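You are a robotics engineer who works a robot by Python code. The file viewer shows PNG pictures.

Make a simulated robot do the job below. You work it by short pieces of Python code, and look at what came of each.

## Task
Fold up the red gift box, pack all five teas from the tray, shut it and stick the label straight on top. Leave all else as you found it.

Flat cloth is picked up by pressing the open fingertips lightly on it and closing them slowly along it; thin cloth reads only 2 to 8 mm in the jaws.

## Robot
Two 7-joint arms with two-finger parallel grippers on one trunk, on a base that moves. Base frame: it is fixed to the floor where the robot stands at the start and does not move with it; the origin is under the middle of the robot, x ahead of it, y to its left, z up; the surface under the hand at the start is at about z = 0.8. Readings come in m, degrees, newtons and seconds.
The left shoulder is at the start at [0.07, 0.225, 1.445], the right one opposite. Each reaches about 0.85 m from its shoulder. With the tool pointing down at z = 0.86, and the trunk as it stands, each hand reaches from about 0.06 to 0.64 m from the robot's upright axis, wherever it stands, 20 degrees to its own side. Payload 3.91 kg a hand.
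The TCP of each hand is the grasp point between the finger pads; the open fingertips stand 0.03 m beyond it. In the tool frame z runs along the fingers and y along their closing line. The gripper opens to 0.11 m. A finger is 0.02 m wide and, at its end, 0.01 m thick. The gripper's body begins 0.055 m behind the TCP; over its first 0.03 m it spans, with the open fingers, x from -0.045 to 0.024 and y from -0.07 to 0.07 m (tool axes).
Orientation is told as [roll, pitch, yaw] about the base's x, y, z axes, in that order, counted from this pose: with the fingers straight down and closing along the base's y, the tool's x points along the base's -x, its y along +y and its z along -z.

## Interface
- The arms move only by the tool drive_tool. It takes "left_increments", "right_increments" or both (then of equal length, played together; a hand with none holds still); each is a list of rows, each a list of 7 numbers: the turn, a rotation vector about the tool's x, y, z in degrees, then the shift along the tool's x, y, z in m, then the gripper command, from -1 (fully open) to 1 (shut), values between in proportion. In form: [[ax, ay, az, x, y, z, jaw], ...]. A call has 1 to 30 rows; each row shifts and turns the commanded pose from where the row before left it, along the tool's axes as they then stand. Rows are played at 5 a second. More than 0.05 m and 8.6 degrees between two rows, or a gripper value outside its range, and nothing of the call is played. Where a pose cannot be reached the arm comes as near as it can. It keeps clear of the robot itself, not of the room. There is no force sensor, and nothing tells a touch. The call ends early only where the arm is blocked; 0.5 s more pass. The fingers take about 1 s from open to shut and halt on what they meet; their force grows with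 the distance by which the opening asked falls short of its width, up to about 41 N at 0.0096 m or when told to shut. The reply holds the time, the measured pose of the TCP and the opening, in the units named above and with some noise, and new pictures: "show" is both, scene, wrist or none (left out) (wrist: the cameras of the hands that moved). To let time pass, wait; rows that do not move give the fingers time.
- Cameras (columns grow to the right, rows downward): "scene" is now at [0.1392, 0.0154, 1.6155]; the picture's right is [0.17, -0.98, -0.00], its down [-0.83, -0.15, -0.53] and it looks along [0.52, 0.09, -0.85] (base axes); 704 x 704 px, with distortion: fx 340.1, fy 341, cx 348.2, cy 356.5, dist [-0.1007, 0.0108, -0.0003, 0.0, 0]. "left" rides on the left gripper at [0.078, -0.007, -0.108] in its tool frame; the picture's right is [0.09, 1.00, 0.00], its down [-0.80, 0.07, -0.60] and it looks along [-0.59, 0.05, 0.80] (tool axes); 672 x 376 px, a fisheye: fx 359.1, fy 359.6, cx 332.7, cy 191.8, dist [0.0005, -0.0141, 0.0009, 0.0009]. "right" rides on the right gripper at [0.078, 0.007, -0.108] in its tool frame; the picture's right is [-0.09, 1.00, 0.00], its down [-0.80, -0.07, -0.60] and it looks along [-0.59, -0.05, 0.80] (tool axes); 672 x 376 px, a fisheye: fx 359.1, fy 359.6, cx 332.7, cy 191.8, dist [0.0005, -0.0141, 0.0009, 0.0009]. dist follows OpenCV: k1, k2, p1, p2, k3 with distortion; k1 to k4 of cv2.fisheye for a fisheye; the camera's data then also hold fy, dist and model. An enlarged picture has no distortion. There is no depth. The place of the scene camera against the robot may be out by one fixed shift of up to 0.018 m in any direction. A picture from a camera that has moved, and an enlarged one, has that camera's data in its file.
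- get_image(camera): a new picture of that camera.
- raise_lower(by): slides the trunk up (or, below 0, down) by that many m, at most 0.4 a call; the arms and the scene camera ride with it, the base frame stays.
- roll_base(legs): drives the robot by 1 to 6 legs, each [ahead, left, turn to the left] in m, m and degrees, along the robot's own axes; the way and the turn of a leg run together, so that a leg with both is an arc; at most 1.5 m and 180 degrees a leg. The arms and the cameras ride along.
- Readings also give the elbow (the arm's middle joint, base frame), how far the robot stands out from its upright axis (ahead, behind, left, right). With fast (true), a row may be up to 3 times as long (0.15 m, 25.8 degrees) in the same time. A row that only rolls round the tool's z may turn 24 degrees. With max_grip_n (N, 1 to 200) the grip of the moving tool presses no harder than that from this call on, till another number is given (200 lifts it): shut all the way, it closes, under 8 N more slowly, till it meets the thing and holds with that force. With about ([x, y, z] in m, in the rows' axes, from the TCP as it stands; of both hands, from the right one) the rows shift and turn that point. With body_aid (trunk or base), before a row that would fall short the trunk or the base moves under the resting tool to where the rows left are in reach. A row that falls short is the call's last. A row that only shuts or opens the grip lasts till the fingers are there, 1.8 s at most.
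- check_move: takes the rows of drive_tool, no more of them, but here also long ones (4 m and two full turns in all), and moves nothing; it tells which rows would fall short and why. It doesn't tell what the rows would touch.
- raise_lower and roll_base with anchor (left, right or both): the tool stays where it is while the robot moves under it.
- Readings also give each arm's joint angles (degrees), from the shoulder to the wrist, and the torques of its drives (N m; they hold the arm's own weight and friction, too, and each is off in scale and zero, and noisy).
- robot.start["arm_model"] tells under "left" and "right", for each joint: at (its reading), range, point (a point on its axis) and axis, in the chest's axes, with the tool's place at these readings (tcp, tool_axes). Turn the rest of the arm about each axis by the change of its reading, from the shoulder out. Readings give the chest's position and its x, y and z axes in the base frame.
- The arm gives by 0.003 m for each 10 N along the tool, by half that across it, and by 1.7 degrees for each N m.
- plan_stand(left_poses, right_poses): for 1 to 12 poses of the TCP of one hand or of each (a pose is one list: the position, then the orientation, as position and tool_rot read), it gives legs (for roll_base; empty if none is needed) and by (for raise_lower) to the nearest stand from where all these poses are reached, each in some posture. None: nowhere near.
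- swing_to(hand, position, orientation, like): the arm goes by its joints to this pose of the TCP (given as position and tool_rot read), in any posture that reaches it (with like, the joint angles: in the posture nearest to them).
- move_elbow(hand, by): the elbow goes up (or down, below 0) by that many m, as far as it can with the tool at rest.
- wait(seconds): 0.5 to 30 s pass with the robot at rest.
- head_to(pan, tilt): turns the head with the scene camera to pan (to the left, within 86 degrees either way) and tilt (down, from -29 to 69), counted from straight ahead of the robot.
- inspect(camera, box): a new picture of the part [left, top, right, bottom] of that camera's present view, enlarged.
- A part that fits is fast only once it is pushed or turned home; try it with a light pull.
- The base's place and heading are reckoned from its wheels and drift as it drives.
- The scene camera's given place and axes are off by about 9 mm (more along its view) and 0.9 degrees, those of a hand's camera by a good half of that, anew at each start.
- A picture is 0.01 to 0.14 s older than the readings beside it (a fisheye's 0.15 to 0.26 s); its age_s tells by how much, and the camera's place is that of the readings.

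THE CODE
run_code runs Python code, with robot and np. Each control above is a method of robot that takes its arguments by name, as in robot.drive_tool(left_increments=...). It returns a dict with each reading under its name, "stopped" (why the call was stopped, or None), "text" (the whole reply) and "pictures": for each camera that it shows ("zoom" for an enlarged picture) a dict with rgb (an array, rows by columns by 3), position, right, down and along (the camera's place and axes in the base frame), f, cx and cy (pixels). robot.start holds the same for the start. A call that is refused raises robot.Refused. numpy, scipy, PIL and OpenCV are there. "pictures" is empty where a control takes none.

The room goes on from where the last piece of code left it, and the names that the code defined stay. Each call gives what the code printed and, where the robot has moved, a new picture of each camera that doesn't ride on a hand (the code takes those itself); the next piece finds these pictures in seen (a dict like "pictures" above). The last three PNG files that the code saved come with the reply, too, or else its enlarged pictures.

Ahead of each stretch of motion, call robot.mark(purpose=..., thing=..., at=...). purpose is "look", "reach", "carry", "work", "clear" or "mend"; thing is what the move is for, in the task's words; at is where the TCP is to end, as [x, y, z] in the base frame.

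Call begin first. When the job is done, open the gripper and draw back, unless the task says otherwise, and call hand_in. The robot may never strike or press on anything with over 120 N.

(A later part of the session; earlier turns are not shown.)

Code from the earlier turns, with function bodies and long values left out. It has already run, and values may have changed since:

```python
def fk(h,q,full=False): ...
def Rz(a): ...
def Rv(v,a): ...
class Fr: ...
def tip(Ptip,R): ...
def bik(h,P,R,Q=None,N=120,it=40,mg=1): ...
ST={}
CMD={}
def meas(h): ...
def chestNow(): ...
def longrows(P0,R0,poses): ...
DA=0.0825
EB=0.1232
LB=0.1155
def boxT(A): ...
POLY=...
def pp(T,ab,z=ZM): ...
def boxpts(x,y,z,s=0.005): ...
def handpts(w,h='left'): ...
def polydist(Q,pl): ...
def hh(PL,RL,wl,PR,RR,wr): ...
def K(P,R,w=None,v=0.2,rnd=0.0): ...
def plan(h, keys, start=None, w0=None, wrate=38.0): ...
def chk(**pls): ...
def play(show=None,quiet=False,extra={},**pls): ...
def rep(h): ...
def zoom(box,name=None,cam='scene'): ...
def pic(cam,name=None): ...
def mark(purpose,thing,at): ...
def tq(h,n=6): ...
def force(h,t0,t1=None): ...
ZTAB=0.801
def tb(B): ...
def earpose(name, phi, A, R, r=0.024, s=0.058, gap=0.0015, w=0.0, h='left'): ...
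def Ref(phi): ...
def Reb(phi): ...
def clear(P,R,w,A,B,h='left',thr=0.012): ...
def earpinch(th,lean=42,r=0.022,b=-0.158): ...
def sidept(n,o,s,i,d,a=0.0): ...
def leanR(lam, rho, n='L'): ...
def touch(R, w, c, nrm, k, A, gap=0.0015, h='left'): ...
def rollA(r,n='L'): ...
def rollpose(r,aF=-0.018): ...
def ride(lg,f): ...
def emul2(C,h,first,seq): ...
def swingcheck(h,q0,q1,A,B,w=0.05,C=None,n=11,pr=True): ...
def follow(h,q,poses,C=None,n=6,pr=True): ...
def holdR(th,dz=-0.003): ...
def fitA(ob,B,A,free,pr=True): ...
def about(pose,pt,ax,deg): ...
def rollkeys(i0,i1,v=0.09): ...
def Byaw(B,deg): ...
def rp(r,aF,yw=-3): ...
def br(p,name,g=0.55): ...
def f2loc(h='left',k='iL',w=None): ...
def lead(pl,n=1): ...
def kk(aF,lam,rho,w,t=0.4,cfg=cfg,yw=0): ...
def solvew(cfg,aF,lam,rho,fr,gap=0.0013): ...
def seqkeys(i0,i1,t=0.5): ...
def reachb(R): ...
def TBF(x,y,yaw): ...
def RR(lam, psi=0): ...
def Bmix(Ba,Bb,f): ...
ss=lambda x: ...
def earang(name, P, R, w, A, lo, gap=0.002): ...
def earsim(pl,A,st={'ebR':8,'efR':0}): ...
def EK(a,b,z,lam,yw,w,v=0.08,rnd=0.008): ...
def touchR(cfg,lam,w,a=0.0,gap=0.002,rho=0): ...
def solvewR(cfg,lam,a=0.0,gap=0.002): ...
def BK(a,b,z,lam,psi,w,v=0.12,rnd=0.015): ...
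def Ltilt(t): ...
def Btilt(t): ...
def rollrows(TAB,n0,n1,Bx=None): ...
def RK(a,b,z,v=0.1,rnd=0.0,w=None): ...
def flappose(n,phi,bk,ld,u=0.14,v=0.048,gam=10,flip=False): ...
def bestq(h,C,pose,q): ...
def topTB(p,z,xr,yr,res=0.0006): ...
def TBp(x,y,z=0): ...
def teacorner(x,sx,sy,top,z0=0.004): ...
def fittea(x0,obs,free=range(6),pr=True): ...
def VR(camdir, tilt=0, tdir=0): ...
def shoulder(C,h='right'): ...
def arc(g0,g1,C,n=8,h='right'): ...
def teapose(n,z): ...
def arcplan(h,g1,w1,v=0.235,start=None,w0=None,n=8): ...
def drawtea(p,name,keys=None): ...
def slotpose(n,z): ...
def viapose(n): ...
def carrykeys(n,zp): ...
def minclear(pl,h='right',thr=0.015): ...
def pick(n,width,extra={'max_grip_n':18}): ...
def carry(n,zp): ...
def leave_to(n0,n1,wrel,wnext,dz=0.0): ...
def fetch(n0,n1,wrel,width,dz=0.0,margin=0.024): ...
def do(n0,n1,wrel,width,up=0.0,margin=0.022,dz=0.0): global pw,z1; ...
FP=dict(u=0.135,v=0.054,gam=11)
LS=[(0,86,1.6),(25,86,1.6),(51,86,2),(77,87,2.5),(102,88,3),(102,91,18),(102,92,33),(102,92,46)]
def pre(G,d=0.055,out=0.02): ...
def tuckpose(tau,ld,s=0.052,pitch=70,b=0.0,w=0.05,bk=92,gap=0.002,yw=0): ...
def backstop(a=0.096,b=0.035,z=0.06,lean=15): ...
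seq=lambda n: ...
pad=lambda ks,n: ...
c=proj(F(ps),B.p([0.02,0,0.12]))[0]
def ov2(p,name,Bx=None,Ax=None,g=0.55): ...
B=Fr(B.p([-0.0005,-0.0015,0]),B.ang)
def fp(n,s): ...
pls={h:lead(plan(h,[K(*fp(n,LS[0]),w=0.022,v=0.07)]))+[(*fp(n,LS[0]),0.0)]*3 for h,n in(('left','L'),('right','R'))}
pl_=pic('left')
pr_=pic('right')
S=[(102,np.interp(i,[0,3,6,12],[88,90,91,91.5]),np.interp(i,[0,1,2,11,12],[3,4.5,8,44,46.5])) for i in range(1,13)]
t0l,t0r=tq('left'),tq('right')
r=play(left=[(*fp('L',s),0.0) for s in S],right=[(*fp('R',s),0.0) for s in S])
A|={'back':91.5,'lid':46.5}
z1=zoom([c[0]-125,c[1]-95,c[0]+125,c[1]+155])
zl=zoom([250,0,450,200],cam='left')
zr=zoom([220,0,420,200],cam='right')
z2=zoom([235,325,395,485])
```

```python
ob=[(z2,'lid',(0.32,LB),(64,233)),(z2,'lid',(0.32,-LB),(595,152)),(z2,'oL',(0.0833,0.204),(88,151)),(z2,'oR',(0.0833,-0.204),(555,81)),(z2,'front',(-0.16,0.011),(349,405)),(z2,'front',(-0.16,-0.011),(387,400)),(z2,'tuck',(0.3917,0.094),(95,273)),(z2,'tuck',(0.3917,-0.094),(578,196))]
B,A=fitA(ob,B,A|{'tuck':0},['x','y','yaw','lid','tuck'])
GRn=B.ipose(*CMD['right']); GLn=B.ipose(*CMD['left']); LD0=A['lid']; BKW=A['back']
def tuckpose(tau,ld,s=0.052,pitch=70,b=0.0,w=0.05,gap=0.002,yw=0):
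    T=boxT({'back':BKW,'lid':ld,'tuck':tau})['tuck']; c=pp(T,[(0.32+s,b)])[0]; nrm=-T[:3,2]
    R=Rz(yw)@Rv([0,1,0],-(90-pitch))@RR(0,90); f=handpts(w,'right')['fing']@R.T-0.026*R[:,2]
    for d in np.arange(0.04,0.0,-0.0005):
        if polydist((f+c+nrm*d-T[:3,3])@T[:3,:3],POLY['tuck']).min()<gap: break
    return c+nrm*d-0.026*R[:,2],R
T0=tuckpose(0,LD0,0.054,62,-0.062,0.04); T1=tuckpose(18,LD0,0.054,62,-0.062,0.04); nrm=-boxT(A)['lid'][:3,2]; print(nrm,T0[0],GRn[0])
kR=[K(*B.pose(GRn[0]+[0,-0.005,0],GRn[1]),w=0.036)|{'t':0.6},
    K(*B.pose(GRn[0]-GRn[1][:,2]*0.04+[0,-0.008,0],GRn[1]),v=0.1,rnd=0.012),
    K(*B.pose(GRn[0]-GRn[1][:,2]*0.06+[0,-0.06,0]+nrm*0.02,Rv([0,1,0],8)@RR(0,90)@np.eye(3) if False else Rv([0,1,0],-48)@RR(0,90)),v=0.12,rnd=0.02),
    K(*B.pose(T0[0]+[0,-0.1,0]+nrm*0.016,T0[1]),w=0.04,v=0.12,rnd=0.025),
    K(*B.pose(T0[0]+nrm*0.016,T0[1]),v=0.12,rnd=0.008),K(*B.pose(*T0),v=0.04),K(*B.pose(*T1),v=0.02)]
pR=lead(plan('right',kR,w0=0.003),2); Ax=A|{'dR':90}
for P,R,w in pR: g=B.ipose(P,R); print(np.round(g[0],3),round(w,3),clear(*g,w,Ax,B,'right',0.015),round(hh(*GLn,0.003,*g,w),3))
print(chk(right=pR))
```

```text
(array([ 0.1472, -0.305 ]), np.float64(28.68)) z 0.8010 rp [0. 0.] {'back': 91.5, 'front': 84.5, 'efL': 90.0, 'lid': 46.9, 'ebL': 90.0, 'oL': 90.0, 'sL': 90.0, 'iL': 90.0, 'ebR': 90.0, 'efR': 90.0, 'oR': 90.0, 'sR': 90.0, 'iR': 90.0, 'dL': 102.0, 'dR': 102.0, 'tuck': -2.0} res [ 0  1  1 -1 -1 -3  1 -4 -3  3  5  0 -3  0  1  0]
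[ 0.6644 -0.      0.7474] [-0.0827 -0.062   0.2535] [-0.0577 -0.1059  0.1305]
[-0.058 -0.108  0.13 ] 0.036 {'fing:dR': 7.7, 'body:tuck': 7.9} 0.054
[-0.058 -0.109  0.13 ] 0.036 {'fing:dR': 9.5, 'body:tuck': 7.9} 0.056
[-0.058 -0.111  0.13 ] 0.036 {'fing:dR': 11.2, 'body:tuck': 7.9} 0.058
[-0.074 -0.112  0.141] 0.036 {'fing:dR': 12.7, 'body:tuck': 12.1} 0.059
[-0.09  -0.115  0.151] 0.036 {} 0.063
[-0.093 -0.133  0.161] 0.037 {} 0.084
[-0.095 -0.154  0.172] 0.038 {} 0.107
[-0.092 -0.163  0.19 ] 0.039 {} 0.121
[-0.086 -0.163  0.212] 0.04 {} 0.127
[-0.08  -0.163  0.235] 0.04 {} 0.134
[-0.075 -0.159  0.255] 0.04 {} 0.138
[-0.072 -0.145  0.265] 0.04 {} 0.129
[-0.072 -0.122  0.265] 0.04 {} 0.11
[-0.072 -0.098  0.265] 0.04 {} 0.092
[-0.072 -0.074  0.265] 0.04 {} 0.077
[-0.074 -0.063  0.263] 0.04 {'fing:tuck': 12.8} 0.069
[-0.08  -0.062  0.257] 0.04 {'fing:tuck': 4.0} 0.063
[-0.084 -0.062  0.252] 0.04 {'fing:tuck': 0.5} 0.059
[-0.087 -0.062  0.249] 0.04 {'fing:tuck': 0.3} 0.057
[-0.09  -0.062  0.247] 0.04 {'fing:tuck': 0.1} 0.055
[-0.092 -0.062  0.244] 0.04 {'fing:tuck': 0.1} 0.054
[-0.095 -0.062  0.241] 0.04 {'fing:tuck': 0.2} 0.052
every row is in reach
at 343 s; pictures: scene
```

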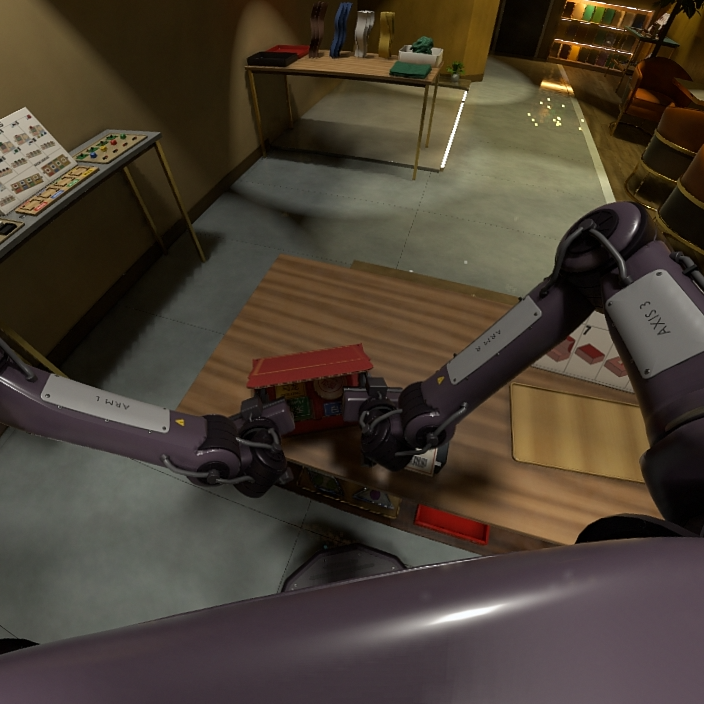

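```python
mark('reach','tuck flap of the lid',pR[-1][0])
r=play(right=pR); rep('left')
A|={'dR':90,'tuck':18}
z2=zoom([235,305,395,465]); ov2(z2,'z2o.png',g=0.75); pr_=pic('right'); ov2(pr_,'r.png'); pl_=pic('left'); ov2(pl_,'l.png')
```

```text
right err mm [ 0.9 -1.9  3.4] deg [ 0.4 -0.1 -0. ] w 0.0394 q [4.4, 16.5, -34.5, 126.3, -8.3, -97.6, 46.8] tq [4.33, -0.63, 0.85, 5.4, 0.24, -0.31, 0.06] elb [-0.08  -0.765  0.255]
left err mm [ 0.2 -1.1  0.7] deg [ 0.  -0.4 -0.1] w 0.0022 q [82.6, 22.4, -139.3, 109.4, -6.0, -78.9, 152.1] tq [18.87, 0.78, 4.9, 1.04, 0.75, -1.84, 0.08] elb [-0.176 -0.1    0.493]
at 350 s; pictures: scene, z2o.png, r.png, l.png
```

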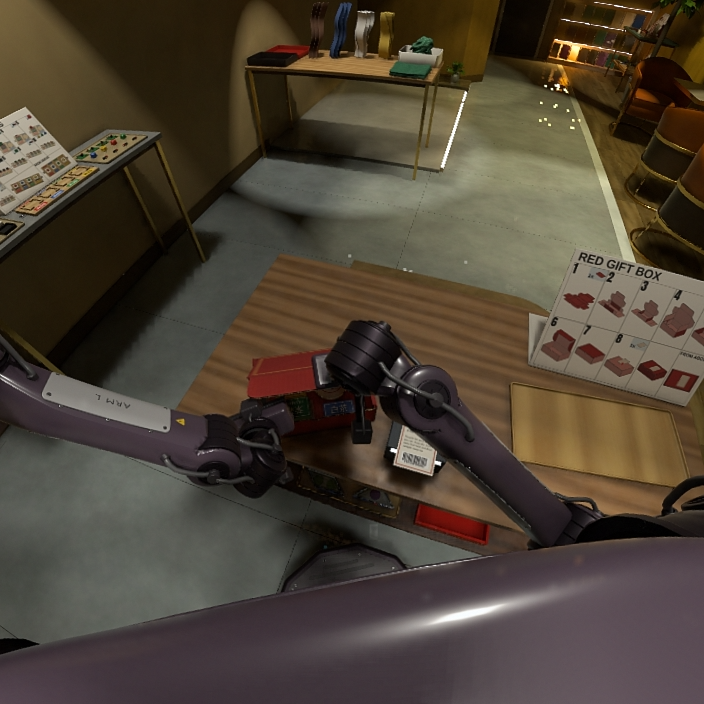

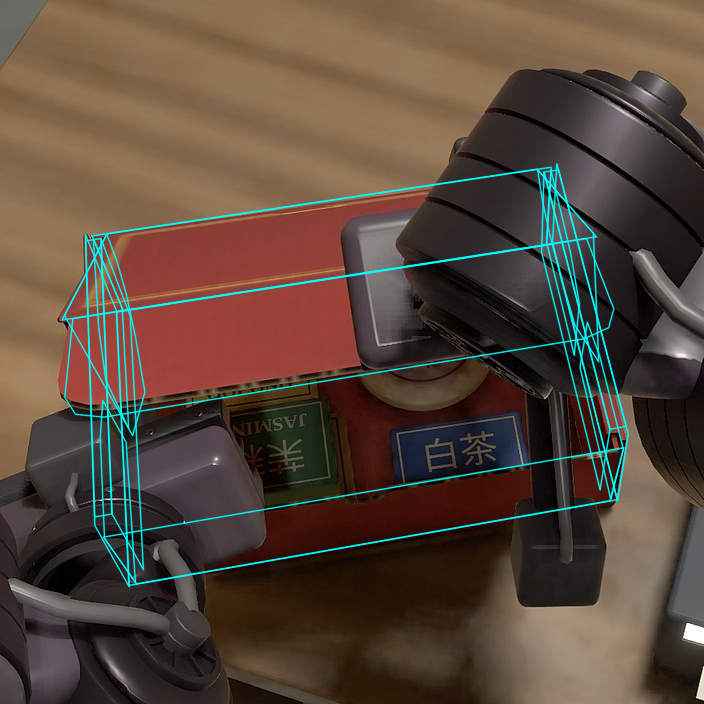

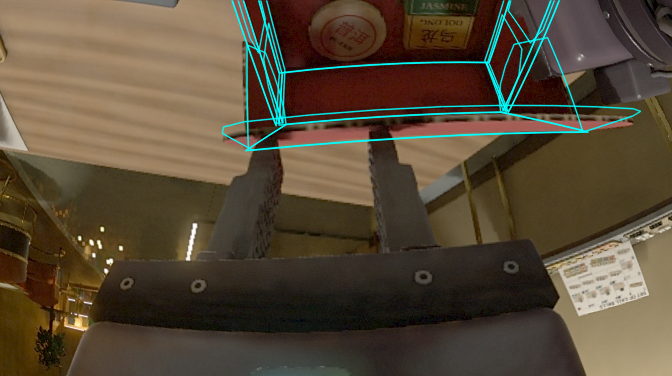

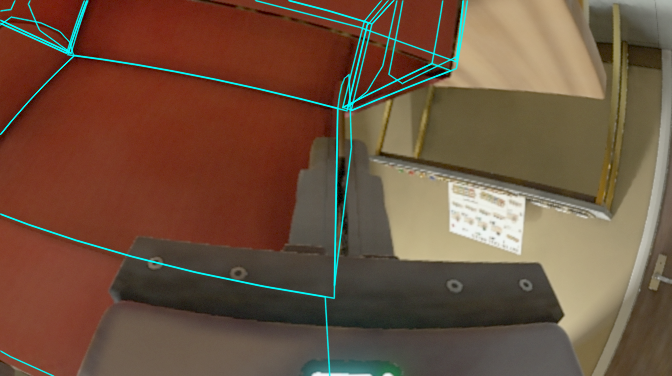

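```python
def handpts2(w,h='left'):
    # closer model of the body: slim block plus the small box on its back
    return np.vstack([boxpts((-.026,.024),(-.07,.07),(-.115,-.055),.005),boxpts((-.045,-.024),(-.021,.021),(-.102,-.062),.003)])
def taumax(G,A,w=0.003):
    f=handpts2(w)@G[1].T+G[0]
    for tau in np.arange(10,90,1.):
        T=boxT(A|{'tuck':tau})['tuck']
        if polydist((f-T[:3,3])@T[:3,:3],POLY['tuck']).min()<0.003: return tau
    return 90
GLn=B.ipose(*CMD['left']); pc=GLn[0]+GLn[1][:,2]*0.016
def dipL(d): return about(GLn,pc,GLn[1][:,1]*np.sign(GLn[1][1,1]),-d)
for d in (0,10,18,25):
    G=dipL(d); print(d,G[1][:,2].round(2),taumax(G,A),clear(*G,0.003,A,B,'left',0.03),robot.check_move(left_increments=longrows(*CMD['left'],[B.pose(*G)]))['text'][:200])
```

```text
0 [ 0.85  0.05 -0.52] 17.0 {'fing:efL': 28.8, 'fing:dL': 0.6, 'fing:oL': 29.8, 'fing:sL': 27.1, 'fing:iL': 27.1, 'body:tuck': 0.1} every row is in reach
10 [ 0.93  0.09 -0.36] 29.0 {'fing:efL': 29.8, 'fing:dL': 0.6, 'fing:sL': 28.3, 'fing:iL': 28.3, 'body:tuck': 5.8} every row is in reach
18 [ 0.97  0.11 -0.23] 39.0 {'fing:dL': 0.6, 'fing:sL': 29.6, 'fing:iL': 29.6, 'body:tuck': 16.1} every row is in reach
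25 [ 0.98  0.14 -0.11] 54.0 {'fing:dL': 0.6, 'body:tuck': 25.6} every row is in reach
at 350 s; pictures: scene
```

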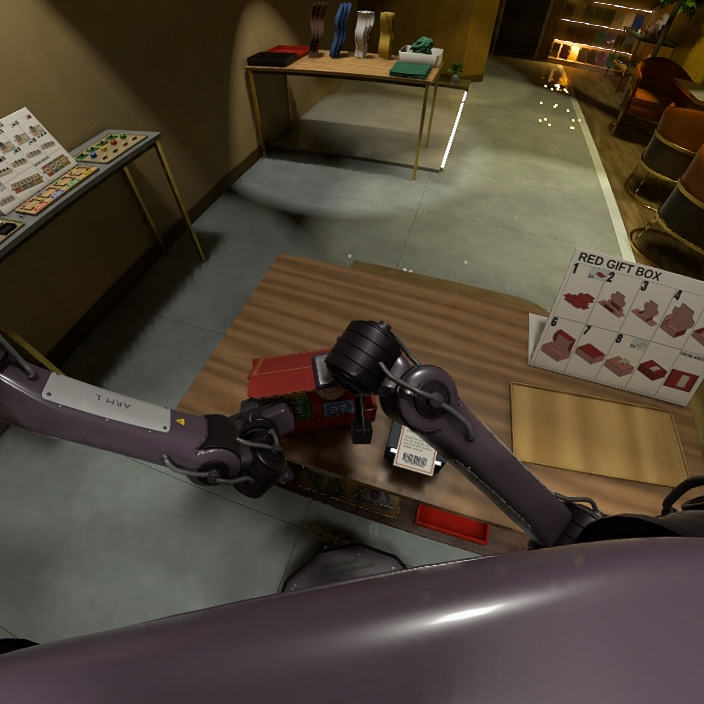

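```python
pL=[(*B.pose(*GLn),0.0)]+[(*B.pose(*dipL(d)),0.0) for d in (2,6,11,16,20,22)]
mark('work','tuck flap of the lid',pL[-1][0])
r=play(left=pL,extra={'max_grip_n':5})
if not r['stopped']:
    pR=[(*B.pose(*tuckpose(t,LD0,0.054,62,-0.062,0.04)),0.04) for t in (18,18,20,24,28,32,36,40,43,45)]
    r=play(left=[pL[-1]],right=pR,extra={'max_grip_n':30})
A|={'tuck':43}
z2=zoom([235,305,395,465]); ov2(z2,'z2o.png',g=0.75); pr_=pic('right'); ov2(pr_,'r.png'); pl_=pic('left'); ov2(pl_,'l.png')
```

```text
left err mm [1.2 0.4 1.3] deg [-0.3  0.3  0. ] w 0.0043 q [76.9, 6.9, -148.0, 97.7, -11.7, -100.4, 170.3] tq [18.79, -1.57, 3.48, 1.01, 0.33, -1.76, -0.01] elb [-0.128 -0.165  0.464]
left err mm [ 1.3 -1.4  0.3] deg [-0.2 -0.3 -0. ] w 0.0022 q [76.4, 6.5, -148.0, 97.1, -11.5, -101.1, 170.3] tq [18.82, 0.03, 3.64, 0.79, 0.25, -1.92, -0.07] elb [-0.129 -0.166  0.459]
right err mm [-0.2 -1.6  4.3] deg [ 0.6 -0.1  0.2] w 0.0396 q [2.9, 20.4, -37.2, 125.5, -7.9, -93.2, 50.4] tq [4.31, -0.59, 1.37, 5.21, 0.16, -0.24, -0.07] elb [-0.078 -0.784  0.264]
at 355 s; pictures: scene, z2o.png, r.png, l.png
```

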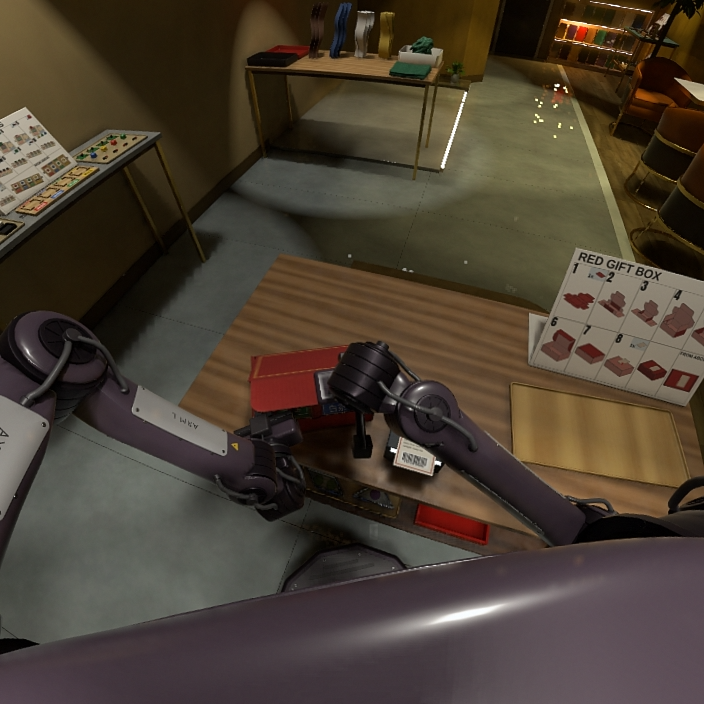

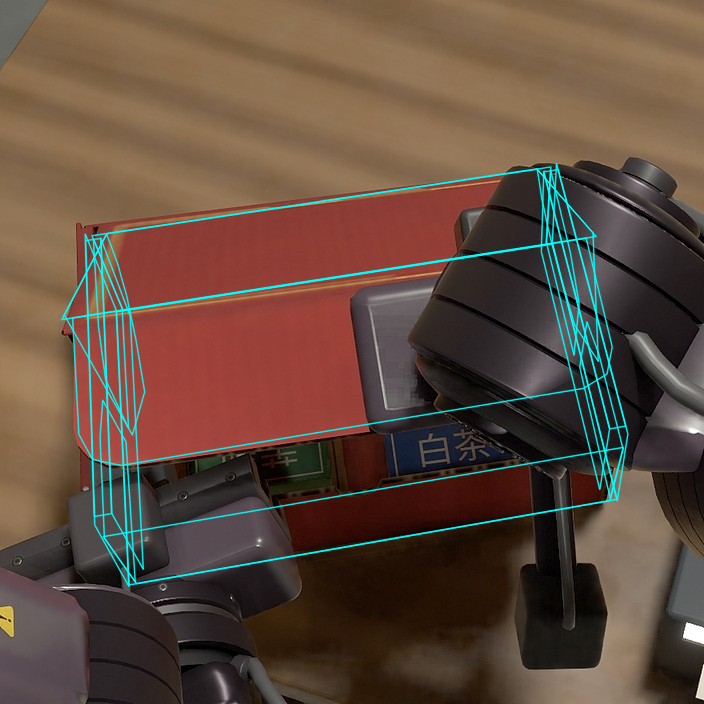

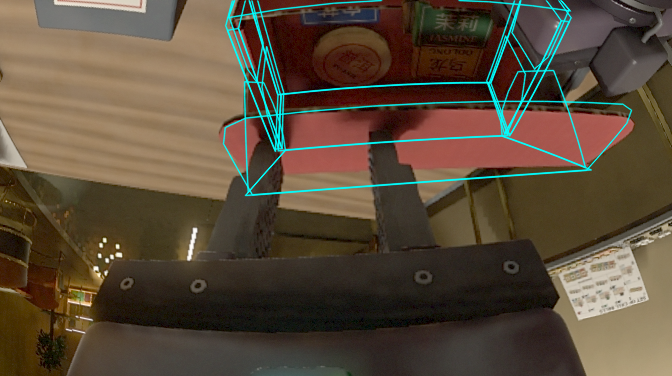

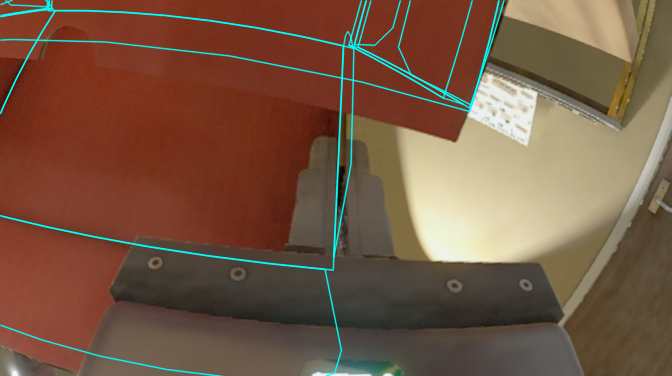

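```python
br(z2,'z2.png',0.7); br(pl_,'l.png',0.5); zr=zoom([200,0,660,230],cam='right'); br(zr,'r.png',0.5)
```

```text
at 355 s; pictures: z2.png, l.png, r.png
```

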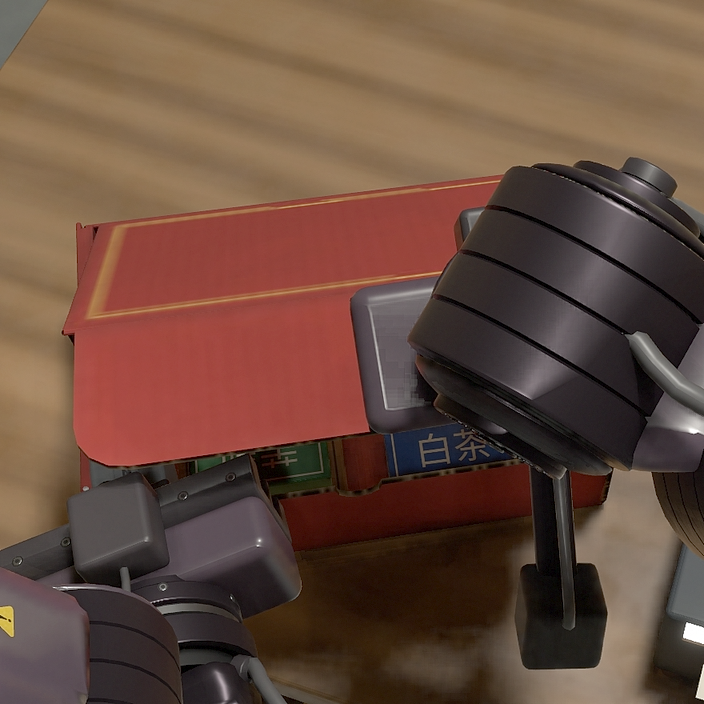

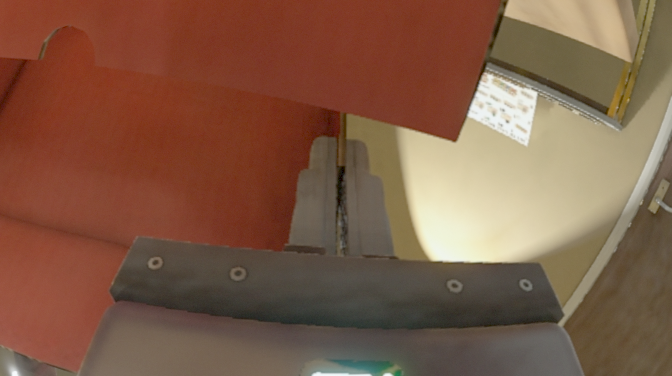

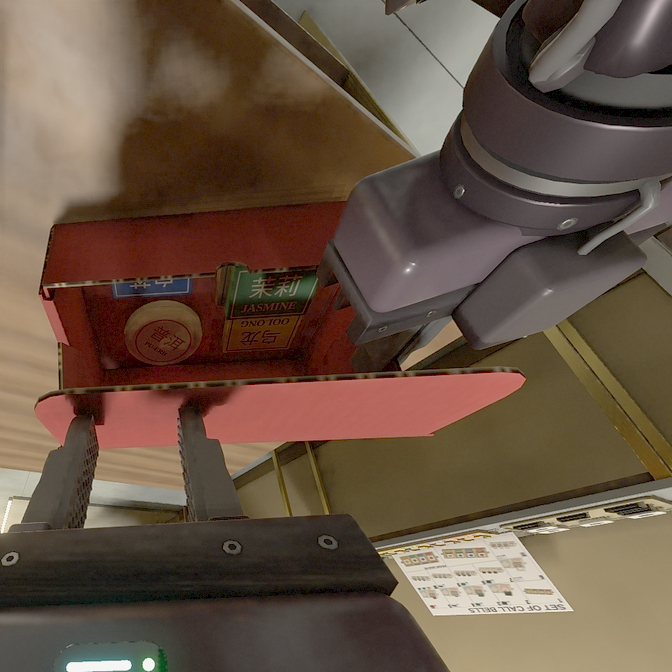

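```python
ob=[(z2,'oL',(0.0833,0.204),(78,224)),(z2,'lid',(0.32,LB),(63,334)),(z2,'tuck',(0.3917,0.094),(115,465)),(z2,'front',(-0.16,0.011),(337,488)),(z2,'front',(-0.16,-0.011),(381,482)),(z2,'front',(-DA,-EB),(602,503)),
    (pl_,'front',(-0.16,EB),(457,141)),(pl_,'front',(-0.16,0.011),(96,66)),(pl_,'front',(-0.16,-0.011),(39,60)),
    (zr,'front',(-0.16,-EB),(42,286)),(zr,'front',(-DA,-EB),(54,225)),(zr,'front',(-0.16,-0.011),(216,275)),(zr,'front',(-0.16,0.011),(246,272)),(zr,'tuck',(0.32,0.111),(432,434)),(zr,'tuck',(0.3917,0.094),(500,370)),(zr,'tuck',(0.3917,-0.094),(58,393))]
B2,A2=fitA(ob,B,A,['x','y','z','yaw','roll','pitch','lid','tuck'])
B3,A3=fitA(ob,B,A,['x','y','yaw','lid','tuck'])
print(np.round(B2.p([[a,b,0] for a in(-.0825,.0825) for b in(.127,-.127)])[:,2]-ZTAB,4))
print(B2.ipose(*meas('left'))[0],B2.ipose(*meas('right'))[0])
```

```text
(array([ 0.1441, -0.3013]), np.float64(28.24)) z 0.8053 rp [1.6 1.6] {'back': 91.5, 'front': 84.5, 'efL': 90.0, 'lid': 52.4, 'ebL': 90.0, 'oL': 90.0, 'sL': 90.0, 'iL': 90.0, 'ebR': 90.0, 'efR': 90.0, 'oR': 90.0, 'sR': 90.0, 'iR': 90.0, 'dL': 102.0, 'dR': 90.0, 'tuck': 28.5} res [ 1  1  0 -1  0 -1 -1 -1  2 -2 -2  0  2  0 -1  0 -1  0 -1  0  0 -1  1 -1  3 -1  0 -1 11 -2 -1  0]
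(array([ 0.1498, -0.3021]), np.float64(27.86)) z 0.8010 rp [0. 0.] {'back': 91.5, 'front': 84.5, 'efL': 90.0, 'lid': 50.8, 'ebL': 90.0, 'oL': 90.0, 'sL': 90.0, 'iL': 90.0, 'ebR': 90.0, 'efR': 90.0, 'oR': 90.0, 'sR': 90.0, 'iR': 90.0, 'dL': 102.0, 'dR': 90.0, 'tuck': 29.9} res [  6   1  -1  -1  -4   0   1   0   3  -1   2  -6   4 -13   1 -11   0  -9  -1   0  -1   0   0  -2   2  -2  -1  -3   8  -5   2   0]
[ 0.0102  0.0029  0.0057 -0.0016]
[-0.0646  0.0981  0.1163] [-0.1099 -0.0629  0.2136]
at 355 s; pictures: none, as the robot has not moved
```

```python
Pm,Rm=meas('left'); pcw=Pm+Rm[:,2]*0.016; T=boxT(A2)['dL']; loc=(B2.inv(pcw)-T[:3,3])@T[:3,:3]; print('pinch u,v',loc[0]-0.1605,loc[1]-LB,loc[2])
Bf=Fr(B2.p([0,-0.127,0])*[1,1,0]+Rz(B2.ang if hasattr(B2,'ang') else 0)@[0,0.127,0]+[0,0,ZTAB],B2.ang); Bf=Fr(Bf.p([0.002,0,0]),Bf.ang); print(tb(Bf))
for ld in (46,43,40):
    Ax=A2|{'lid':ld}; T=boxT(Ax)['dL']; tgt=Bf.p(T[:3,:3]@loc+T[:3,3]); G=(CMD['left'][0]+tgt-pcw,CMD['left'][1])
    Tk=tuckpose(50,ld,0.054,62,-0.062,0.04)
    print(ld,((tgt-pcw)@Bf.R).round(4),taumax(Bf.ipose(*G),Ax),(Tk[0]-Bf.ipose(*meas('right'))[0]).round(4),robot.check_move(left_increments=longrows(*CMD['left'],[G]))['text'][:100])
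T=boxT(A2)['tuck']; P,R=B2.ipose(*meas('right')); print('finger on tuck',((P+0.03*R[:,2]-T[:3,3])@T[:3,:3]-[0.32,0,0]).round(4), taumax(B2.ipose(*meas('left')),A2))
```

```text
pinch u,v 0.1253347263828075 0.05047425224590861 0.006186165283244001
(array([ 0.1458, -0.3004]), np.float64(28.24))
46 [0.0034 0.0034 0.0059] 49.0 [ 0.0023  0.0071 -0.0069] every row is in reach
43 [0.0061 0.0034 0.0124] 52.0 [0.0082 0.0071 0.0024] every row is in reach
40 [0.0092 0.0034 0.0187] 55.0 [0.0146 0.0071 0.0114] every row is in reach
finger on tuck [ 0.0484 -0.0632 -0.0066] 34.0
at 355 s; pictures: scene
```

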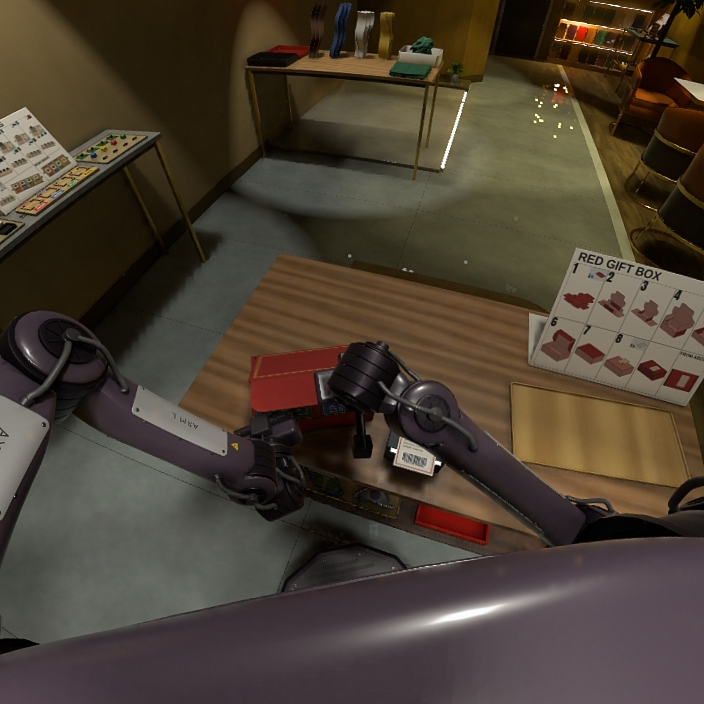

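```python
def W4(Bx): M=np.eye(4); M[:3,:3]=Bx.R; M[:3,3]=Bx.o; return M
M=W4(Bf)@boxT(A2|{'lid':47})['lid']@np.linalg.inv(W4(B2)@boxT(A2)['lid'])
gl=(M[:3,:3]@CMD['left'][0]+M[:3,3]-[0,0,0.001],M[:3,:3]@CMD['left'][1]); GLn=Bf.ipose(*gl); print(GLn[0]-Bf.inv(CMD['left'][0]),GLn[1][:,2])
Ax=A2|{'lid':47,'tuck':15,'dL':90}; bs=backstop(a=0.108,b=0.035,z=0.062,lean=14)
kL=[K(*Bf.pose(GLn[0]+[0,0.005,0],GLn[1]),w=0.036)|{'t':0.6},
    K(*Bf.pose(GLn[0]-GLn[1][:,2]*0.04+[0,0.01,0.004],Rv([0,1,0],6)@GLn[1]),v=0.1,rnd=0.012),
    K(*Bf.pose(np.array([-0.085,0.19,0.15]),Rv([0,1,0],-58)@RR(0,90)),v=0.14,rnd=0.03),
    K(*Bf.pose(np.array([0.03,0.215,0.17]),Rv([1,0,0],-8)@Rv([0,1,0],-20)@RR(0,90)),w=0.01,v=0.16,rnd=0.04),
    K(*Bf.pose(np.array([0.112,0.15,0.125]),bs[1]),w=0.0,v=0.16,rnd=0.03),K(*Bf.pose(*bs),v=0.12)]
pL0=plan('left',[K(*gl)|{'t':0.8}]); pL1=lead(plan('left',kL,start=gl,w0=0.003),2)
GRn=Bf.ipose(*CMD['right']); Gup=(GRn[0]+[-0.004,0,0.05],GRn[1]); pR0=plan('right',[K(*Bf.pose(*Gup))|{'t':0.8}])
for P,R,w in pL1: g=Bf.ipose(P,R); print(np.round(g[0],3),round(w,3),clear(*g,w,Ax,Bf,'left',0.015))
print(chk(left=pL0+pL1,right=pR0))
```

```text
[0.0027 0.0034 0.0039] [ 0.9633  0.1302 -0.2348]
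[-0.062  0.101  0.129] 0.035 {'fing:dL': 1.7, 'body:tuck': 14.0}
[-0.062  0.103  0.129] 0.036 {'fing:dL': 3.6, 'body:tuck': 14.0}
[-0.062  0.105  0.129] 0.036 {'fing:dL': 5.2, 'body:tuck': 14.0}
[-0.079  0.105  0.135] 0.036 {'fing:dL': 7.8, 'body:tuck': 13.7}
[-0.096  0.107  0.141] 0.036 {}
[-0.096  0.127  0.144] 0.036 {'fing:dL': 12.9}
[-0.091  0.154  0.147] 0.033 {'body:tuck': 11.9}
[-0.085  0.177  0.149] 0.028 {'body:tuck': 9.2}
[-0.07   0.191  0.152] 0.023 {'body:tuck': 14.8}
[-0.048  0.198  0.156] 0.018 {}
[-0.026  0.203  0.16 ] 0.013 {}
[-0.004  0.208  0.164] 0.009 {}
[0.02  0.208 0.165] 0.006 {}
[0.042 0.202 0.161] 0.003 {}
[0.063 0.189 0.152] 0.001 {}
[0.085 0.171 0.14 ] 0.0 {}
[0.103 0.154 0.129] 0.0 {}
[0.11  0.133 0.12 ] 0.0 {}
[0.11  0.109 0.112] 0.0 {}
[0.11  0.087 0.105] 0.0 {}
[0.109 0.065 0.098] 0.0 {}
[0.108 0.042 0.091] 0.0 {}
left hand would fall short: row 11, 12, 13, 14 (row 11: joint 3, 7 at its end (1 is at the shoulder); short by 0.019 m and 4.0 degrees; another posture of the arm reaches the last pose; with body_aid the robot looks for a place from which the rows are in reach)
at 355 s; pictures: scene
```

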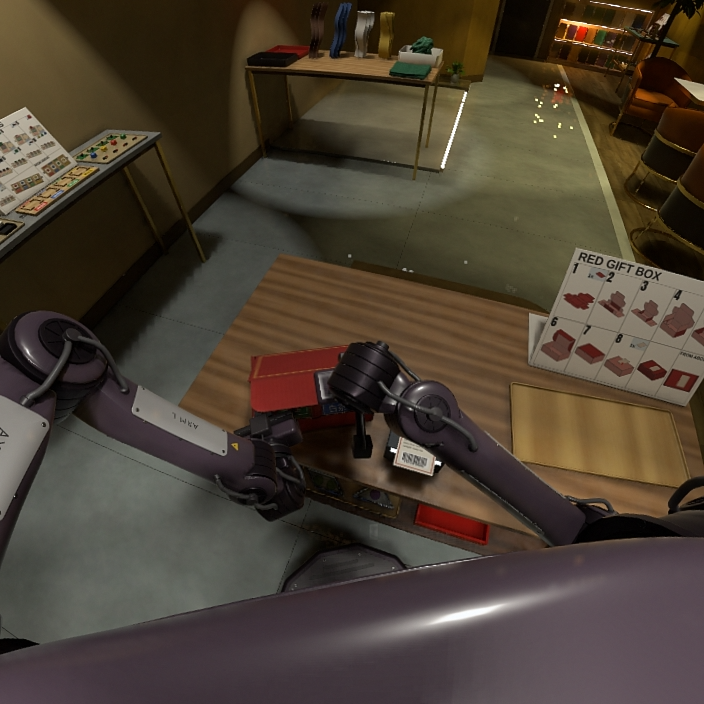

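```python
def LR(pitch,roll=0,lean=0,yaw=0): return Rz(yaw)@Rv([1,0,0],-lean)@Rv([0,1,0],-(90-pitch))@Rz(-roll)@RR(0,90)
for r3,r4,r5,y3,p3 in ((15,30,20,0,32),(20,30,20,-12,30),(25,40,25,-20,28),(0,20,20,-20,28),(0,10,10,0,42)):
    bs=tip([0.11,0.035,0.062],LR(90,r5,14))
    kL=[K(*Bf.pose(GLn[0]+[0,0.005,0],GLn[1]),w=0.036)|{'t':0.6},
    K(*Bf.pose(GLn[0]-GLn[1][:,2]*0.04+[0,0.01,0.004],Rv([0,1,0],6)@GLn[1]),v=0.1,rnd=0.012),
    K(*Bf.pose(np.array([-0.088,0.19,0.15]),LR(p3,r3,0,y3)),v=0.14,rnd=0.03),
    K(*Bf.pose(np.array([0.03,0.215,0.17]),LR(70,r4,8)),w=0.01,v=0.16,rnd=0.04),
    K(*Bf.pose(np.array([0.114,0.15,0.125]),bs[1]),w=0.0,v=0.16,rnd=0.03),K(*Bf.pose(*bs),v=0.12)]
    pL1=lead(plan('left',kL,start=gl,w0=0.003),2); o={}
    for P,R,w in pL1[3:]:
        for k,v in clear(*Bf.ipose(P,R),w,Ax,Bf,'left',0.015).items(): o[k]=min(o.get(k,99),v)
    print((r3,r4,r5,y3,p3),len(pL1),o,chk(left=pL0+pL1,right=pR0)[:130])
```

```text
(15, 30, 20, 0, 32) 23 {'fing:dL': 7.8, 'body:tuck': 12.2} left hand would fall short: row 12, 13, 14, 15, 16, 17, 18, 19, 20 (row 12: joint 3, 7 at its end (1 is at the shoulder); short by
(20, 30, 20, -12, 30) 25 {'fing:dL': 7.8, 'body:tuck': 13.7} left hand would fall short: row 11, 12, 13, 14, 15, 16, 17, 18, 19, 20, 21, 22, 23 (row 11: joint 3, 7 at its end (1 is at the sho
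(25, 40, 25, -20, 28) 26 {'fing:dL': 7.8, 'body:tuck': 13.6} left hand would fall short: row 11, 12, 13, 14, 15, 16, 17, 18, 19, 20, 21, 22, 23, 24, 25 (row 11: joint 3, 7 at its end (1 is at
(0, 20, 20, -20, 28) 24 {'fing:dL': 7.7, 'body:tuck': 13.7} left hand would fall short: row 10, 11, 12, 13, 14 (row 10: joint 3, 7 at its end (1 is at the shoulder); short by 0.004 m and 1.0
(0, 10, 10, 0, 42) 21 {'fing:dL': 7.8, 'body:tuck': 5.2} left hand would fall short: row 11, 12, 13 (row 11: joint 3, 7 at its end (1 is at the shoulder); short by 0.007 m and 2.0 degrees
at 355 s; pictures: scene
```

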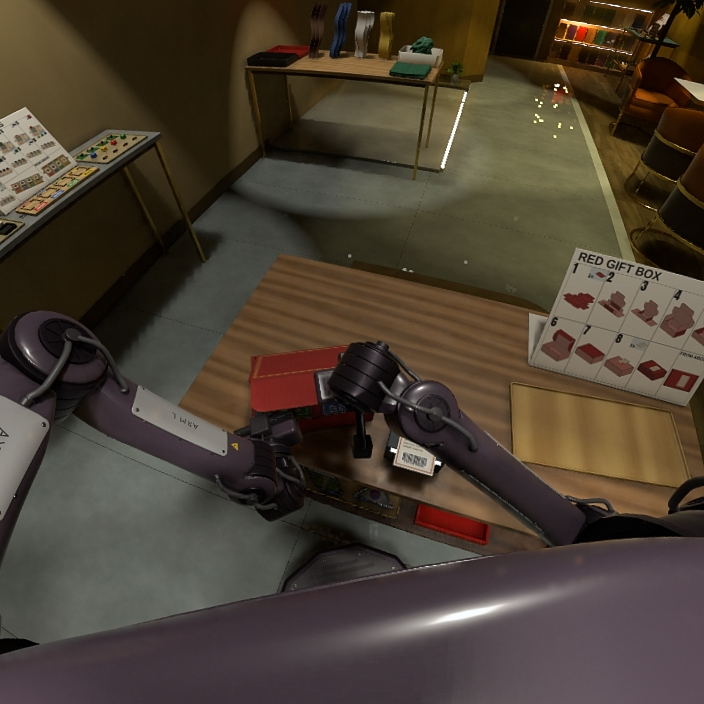

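```python
Cn=chestNow(); g1=Bf.pose(GLn[0]-GLn[1][:,2]*0.04+[0,0.01,0.004],Rv([0,1,0],6)@GLn[1])
q1=follow('left',ST['left_joint angles'],[gl,g1])
bs=tip([0.11,0.035,0.062],LR(90,10,14))
for tgt,qg in (((np.array([0.0,0.22,0.17]),LR(65,10,8)),[80,45,-110,105,-45,-35,135]),((np.array([-0.03,0.22,0.17]),LR(50,0,0)),[80,45,-125,110,-25,-55,140]),((np.array([-0.06,0.21,0.17]),LR(40,0,0,10)),[80,45,-125,115,-15,-65,140])):
    Q,e,mg,pts=bik('left',*Cn.ipose(*Bf.pose(*tgt)),Q=np.array([qg],float)); q2=Q[0]; print(q2.round(),e,mg)
    poses=[]
    for f in np.linspace(0,1,9)[1:]:
        g=Cn.pose(*fk('left',q1*(1-f)+q2*f)); poses.append(g); gb=Bf.ipose(*g); print('   ',gb[0].round(3),gb[1][:,2].round(2),clear(*gb,0.03,Ax,Bf,'left',0.015))
    print(robot.check_move(left_increments=longrows(*CMD['left'],[gl,g1]+poses+[Bf.pose(np.array([0.114,0.15,0.125]),bs[1]),Bf.pose(*bs)]))['text'][:200])
```

```text
-> [  78.   10. -146.  100.  -14.  -96.  171.] e 0.000 m 1 [-0.14 -0.15  0.47]
    -> [  79.   16. -142.  110.  -15.  -97.  167.] e 0.000 m 5 [-0.16 -0.13  0.48]
[  85.   54. -110.  102.  -43.  -20.  122.] [0.] [36.696]
    [-0.08   0.112  0.132] [ 0.89  0.13 -0.44] {'fing:dL': 12.5, 'body:tuck': 10.7}
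    [-0.061  0.123  0.126] [ 0.83  0.13 -0.54] {'fing:dL': 2.9, 'body:tuck': 2.4}
    [-0.044  0.135  0.123] [ 0.77  0.11 -0.63] {'fing:dL': 0.1, 'body:lid': 12.2, 'body:tuck': 0.0, 'wrist:tuck': 6.2}
    [-0.03   0.15   0.124] [ 0.7   0.09 -0.71] {'fing:dL': 1.5, 'body:lid': 1.4, 'body:tuck': 1.0, 'body:dL': 9.3, 'wrist:tuck': 3.7}
    [-0.018  0.166  0.129] [ 0.63  0.05 -0.77] {'fing:dL': 14.4, 'body:lid': 0.4, 'body:tuck': 0.4, 'body:dL': 2.7, 'wrist:tuck': 7.3}
    [-0.009  0.183  0.138] [ 0.56  0.01 -0.83] {'body:lid': 1.3, 'body:tuck': 2.3, 'body:dL': 6.6}
    [-0.003  0.201  0.152] [ 0.49 -0.05 -0.87] {}
    [-0.    0.22  0.17] [ 0.42 -0.13 -0.9 ] {}
every row is in reach
[  93.   54. -129.  115.  -24.  -43.  129.] [0.] [17.6784]
    [-0.086  0.122  0.138] [ 0.9   0.15 -0.41] {'fing:dL': 2.0, 'body:tuck': 8.8}
    [-0.073  0.139  0.136] [ 0.86  0.16 -0.48] {'fing:dL': 0.7, 'body:tuck': 2.8}
    [-0.062  0.155  0.136] [ 0.82  0.15 -0.54] {'fing:dL': 10.8, 'body:tuck': 0.9}
    [-0.053  0.171  0.139] [ 0.78  0.14 -0.6 ] {'body:tuck': 0.5}
    [-0.045  0.185  0.143] [ 0.74  0.12 -0.66] {'body:tuck': 0.6}
    [-0.039  0.198  0.15 ] [ 0.71  0.09 -0.7 ] {'body:tuck': 10.7}
    [-0.034  0.209  0.159] [ 0.67  0.05 -0.74] {}
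    [-0.03  0.22  0.17] [ 0.64 -0.   -0.77] {}
every row is in reach
[  89.   50. -135.  120.  -12.  -65.  133.] [0.] [12.4113]
    [-0.092  0.122  0.141] [ 0.91  0.16 -0.39] {'fing:dL': 8.1, 'body:tuck': 10.5}
    [-0.086  0.139  0.141] [ 0.88  0.17 -0.44] {'fing:dL': 2.4, 'body:tuck': 4.6}
    [-0.08   0.154  0.143] [ 0.86  0.18 -0.48] {'body:tuck': 0.1}
    [-0.075  0.168  0.146] [ 0.83  0.19 -0.52] {'body:tuck': 0.3}
    [-0.071  0.18   0.15 ] [ 0.81  0.18 -0.56] {'body:tuck': 0.3}
    [-0.067  0.191  0.155] [ 0.79  0.17 -0.59] {'body:tuck': 4.7}
    [-0.063  0.201  0.162] [ 0.77  0.16 -0.62] {'body:tuck': 14.6}
    [-0.06  0.21  0.17] [ 0.75  0.13 -0.64] {}
every row is in reach
at 355 s; pictures: scene
```

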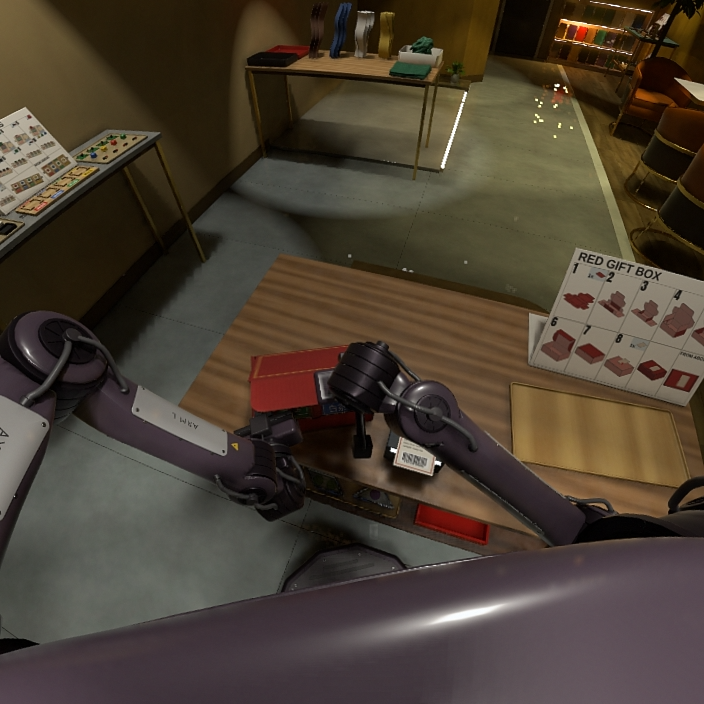

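```python
def clear2(P,R,w,A,h='left'):
    f=np.vstack([handpts2(w),handpts(w,h)['fing'],handpts(w,h)['cam'],handpts(w,h)['wrist']])@R.T+P; T=boxT(A); d={k:polydist((f-T[k][:3,3])@T[k][:3,:3],POLY[k]).min() for k in POLY}; k=min(d,key=d.get); return k,round(d[k]*1000,1)
def jpath(h,q0,q1,n): return [Cn.pose(*fk(h,np.array(q0)*(1-f)+np.array(q1)*f)) for f in np.arange(1,n+1)/n]
g1=Bf.pose(GLn[0]-GLn[1][:,2]*0.046+[0,0.01,0.0],Rv([0,1,0],4)@GLn[1]); q1=follow('left',ST['left_joint angles'],[gl,g1])
tA=(np.array([-0.095,0.19,0.135]),LR(24,0,0,13)); tB=(np.array([0.0,0.225,0.17]),LR(62,8,6))
qA=bik('left',*Cn.ipose(*Bf.pose(*tA)),Q=np.array([[80,40,-138,118,-12,-78,145.]]))[0][0]; qB=bik('left',*Cn.ipose(*Bf.pose(*tB)),Q=np.array([[85,54,-112,104,-40,-24,124.]]))[0][0]; print(qA.round(),qB.round())
ps_=jpath('left',q1,qA,4)+jpath('left',qA,qB,5)
kL=[K(*Bf.pose(GLn[0]+[0,0.005,0],GLn[1]),w=0.036)|{'t':0.6},K(*g1,v=0.1,rnd=0.01)]+[K(*g,v=0.14) for g in ps_[:-1]]+[K(*ps_[-1],w=0.01,v=0.14,rnd=0.02),K(*Bf.pose(np.array([0.114,0.16,0.125]),bs[1]),w=0.0,v=0.16,rnd=0.03),K(*Bf.pose(*bs),v=0.12)]
pL1=lead(plan('left',kL,start=gl,w0=0.003),2)
for P,R,w in pL1[3:]: g=Bf.ipose(P,R); print(g[0].round(3),clear2(*g,w,Ax|{'tuck':18}),clear2(*g,w,Ax|{'tuck':10,'lid':42}))
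print(chk(left=pL0+pL1,right=pR0)[:200])
```

```text
-> [  78.   10. -146.  100.  -14.  -96.  171.] e 0.000 m 1 [-0.14 -0.15  0.47]
    -> [  78.   14. -144.  109.  -15. -100.  169.] e 0.000 m 3 [-0.15 -0.13  0.47]
[  84.   25. -146.  113.  -26.  -91.  171.] [  86.   55. -112.  104.  -40.  -24.  123.]
[-0.081  0.104  0.133] ('dL', np.float64(7.6)) ('dL', np.float64(9.9))
[-0.1    0.104  0.138] ('dL', np.float64(19.2)) ('dL', np.float64(20.5))
[-0.101  0.123  0.138] ('dL', np.float64(15.9)) ('dL', np.float64(14.7))
[-0.097  0.151  0.137] ('dL', np.float64(13.8)) ('dL', np.float64(14.4))
[-0.095  0.178  0.136] ('tuck', np.float64(34.7)) ('dL', np.float64(41.7))
[-0.085  0.19   0.13 ] ('tuck', np.float64(32.7)) ('dL', np.float64(46.7))
[-0.069  0.193  0.123] ('tuck', np.float64(23.0)) ('dL', np.float64(43.3))
[-0.053  0.197  0.121] ('tuck', np.float64(6.0)) ('dL', np.float64(25.3))
[-0.037  0.202  0.126] ('tuck', np.float64(8.6)) ('tuck', np.float64(13.0))
[-0.021  0.21   0.138] ('lid', np.float64(21.0)) ('lid', np.float64(20.6))
[-0.007  0.219  0.158] ('lid', np.float64(40.7)) ('lid', np.float64(38.3))
[0.012 0.218 0.165] ('lid', np.float64(47.5)) ('lid', np.float64(44.3))
[0.038 0.203 0.155] ('lid', np.float64(44.1)) ('lid', np.float64(35.3))
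[0.064 0.188 0.145] ('dL', np.float64(53.4)) ('dL', np.float64(42.9))
[0.091 0.173 0.134] ('oL', np.float64(42.0)) ('oL', np.float64(42.0))
[0.107 0.157 0.126] ('oL', np.float64(28.1)) ('oL', np.float64(28.1))
[0.113 0.135 0.118] ('oL', np.float64(22.1)) ('oL', np.float64(22.1))
[0.112 0.111 0.111] ('lid', np.float64(20.7)) ('lid', np.float64(20.7))
[0.112 0.088 0.104] ('back', np.float64(19.5)) ('back', np.float64(19.5))
[0.111 0.065 0.098] ('back', np.float64(18.5)) ('back', np.float64(18.5))
[0.11  0.042 0.091] ('back', np.float64(17.6)) ('lid', np.float64(14.0))
every row is in reach
at 355 s; pictures: scene
```

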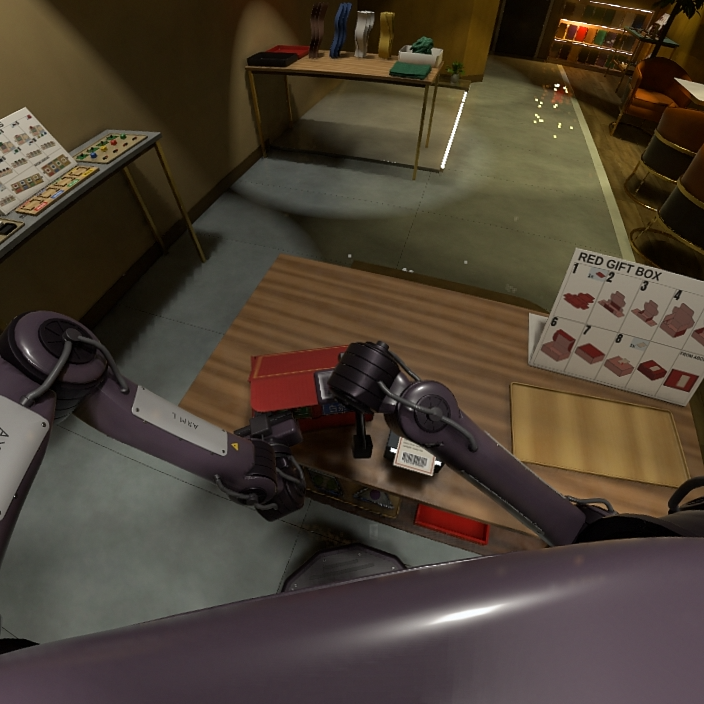

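```python
mark('mend','red gift box, set it flat again',gl[0])
r=play(left=pL0,right=pR0)
if not r['stopped']:
    mark('clear','left dust flap',pL1[4][0]); r=play(left=pL1[:3])
B=Bf; A=Ax
z2=zoom([235,305,395,465]); ov2(z2,'z2o.png',g=0.75); br(z2,'z2.png',0.7); zr=zoom([200,0,660,230],cam='right'); br(zr,'r.png',0.5); pl_=pic('left'); br(pl_,'l.png',0.5)
```

```text
left err mm [ 0.9 -0.6  1.8] deg [-0.3  0.5  0.1] w 0.0021 q [79.0, 9.9, -146.2, 100.8, -11.7, -96.5, 169.1] tq [16.71, -0.96, 3.72, 1.09, 0.35, -1.58, -0.01] elb [-0.136 -0.148  0.472]
right err mm [ 2.  -1.2  0.3] deg [0.1 0.  0. ] w 0.0393 q [4.6, 15.5, -34.8, 129.7, -7.9, -102.1, 46.0] tq [7.62, -1.95, 1.37, 6.86, 0.28, 0.22, 0.07] elb [-0.078 -0.758  0.255]
left err mm [ 0.5 -1.5  0.5] deg [-0.2 -0.   0. ] w 0.0362 q [79.2, 9.7, -147.3, 100.8, -11.3, -96.8, 169.9] tq [17.52, -1.45, 3.09, 1.43, 0.38, -1.38, 0.05] elb [-0.134 -0.151  0.474]
at 358 s; pictures: scene, z2.png, r.png, l.png
```

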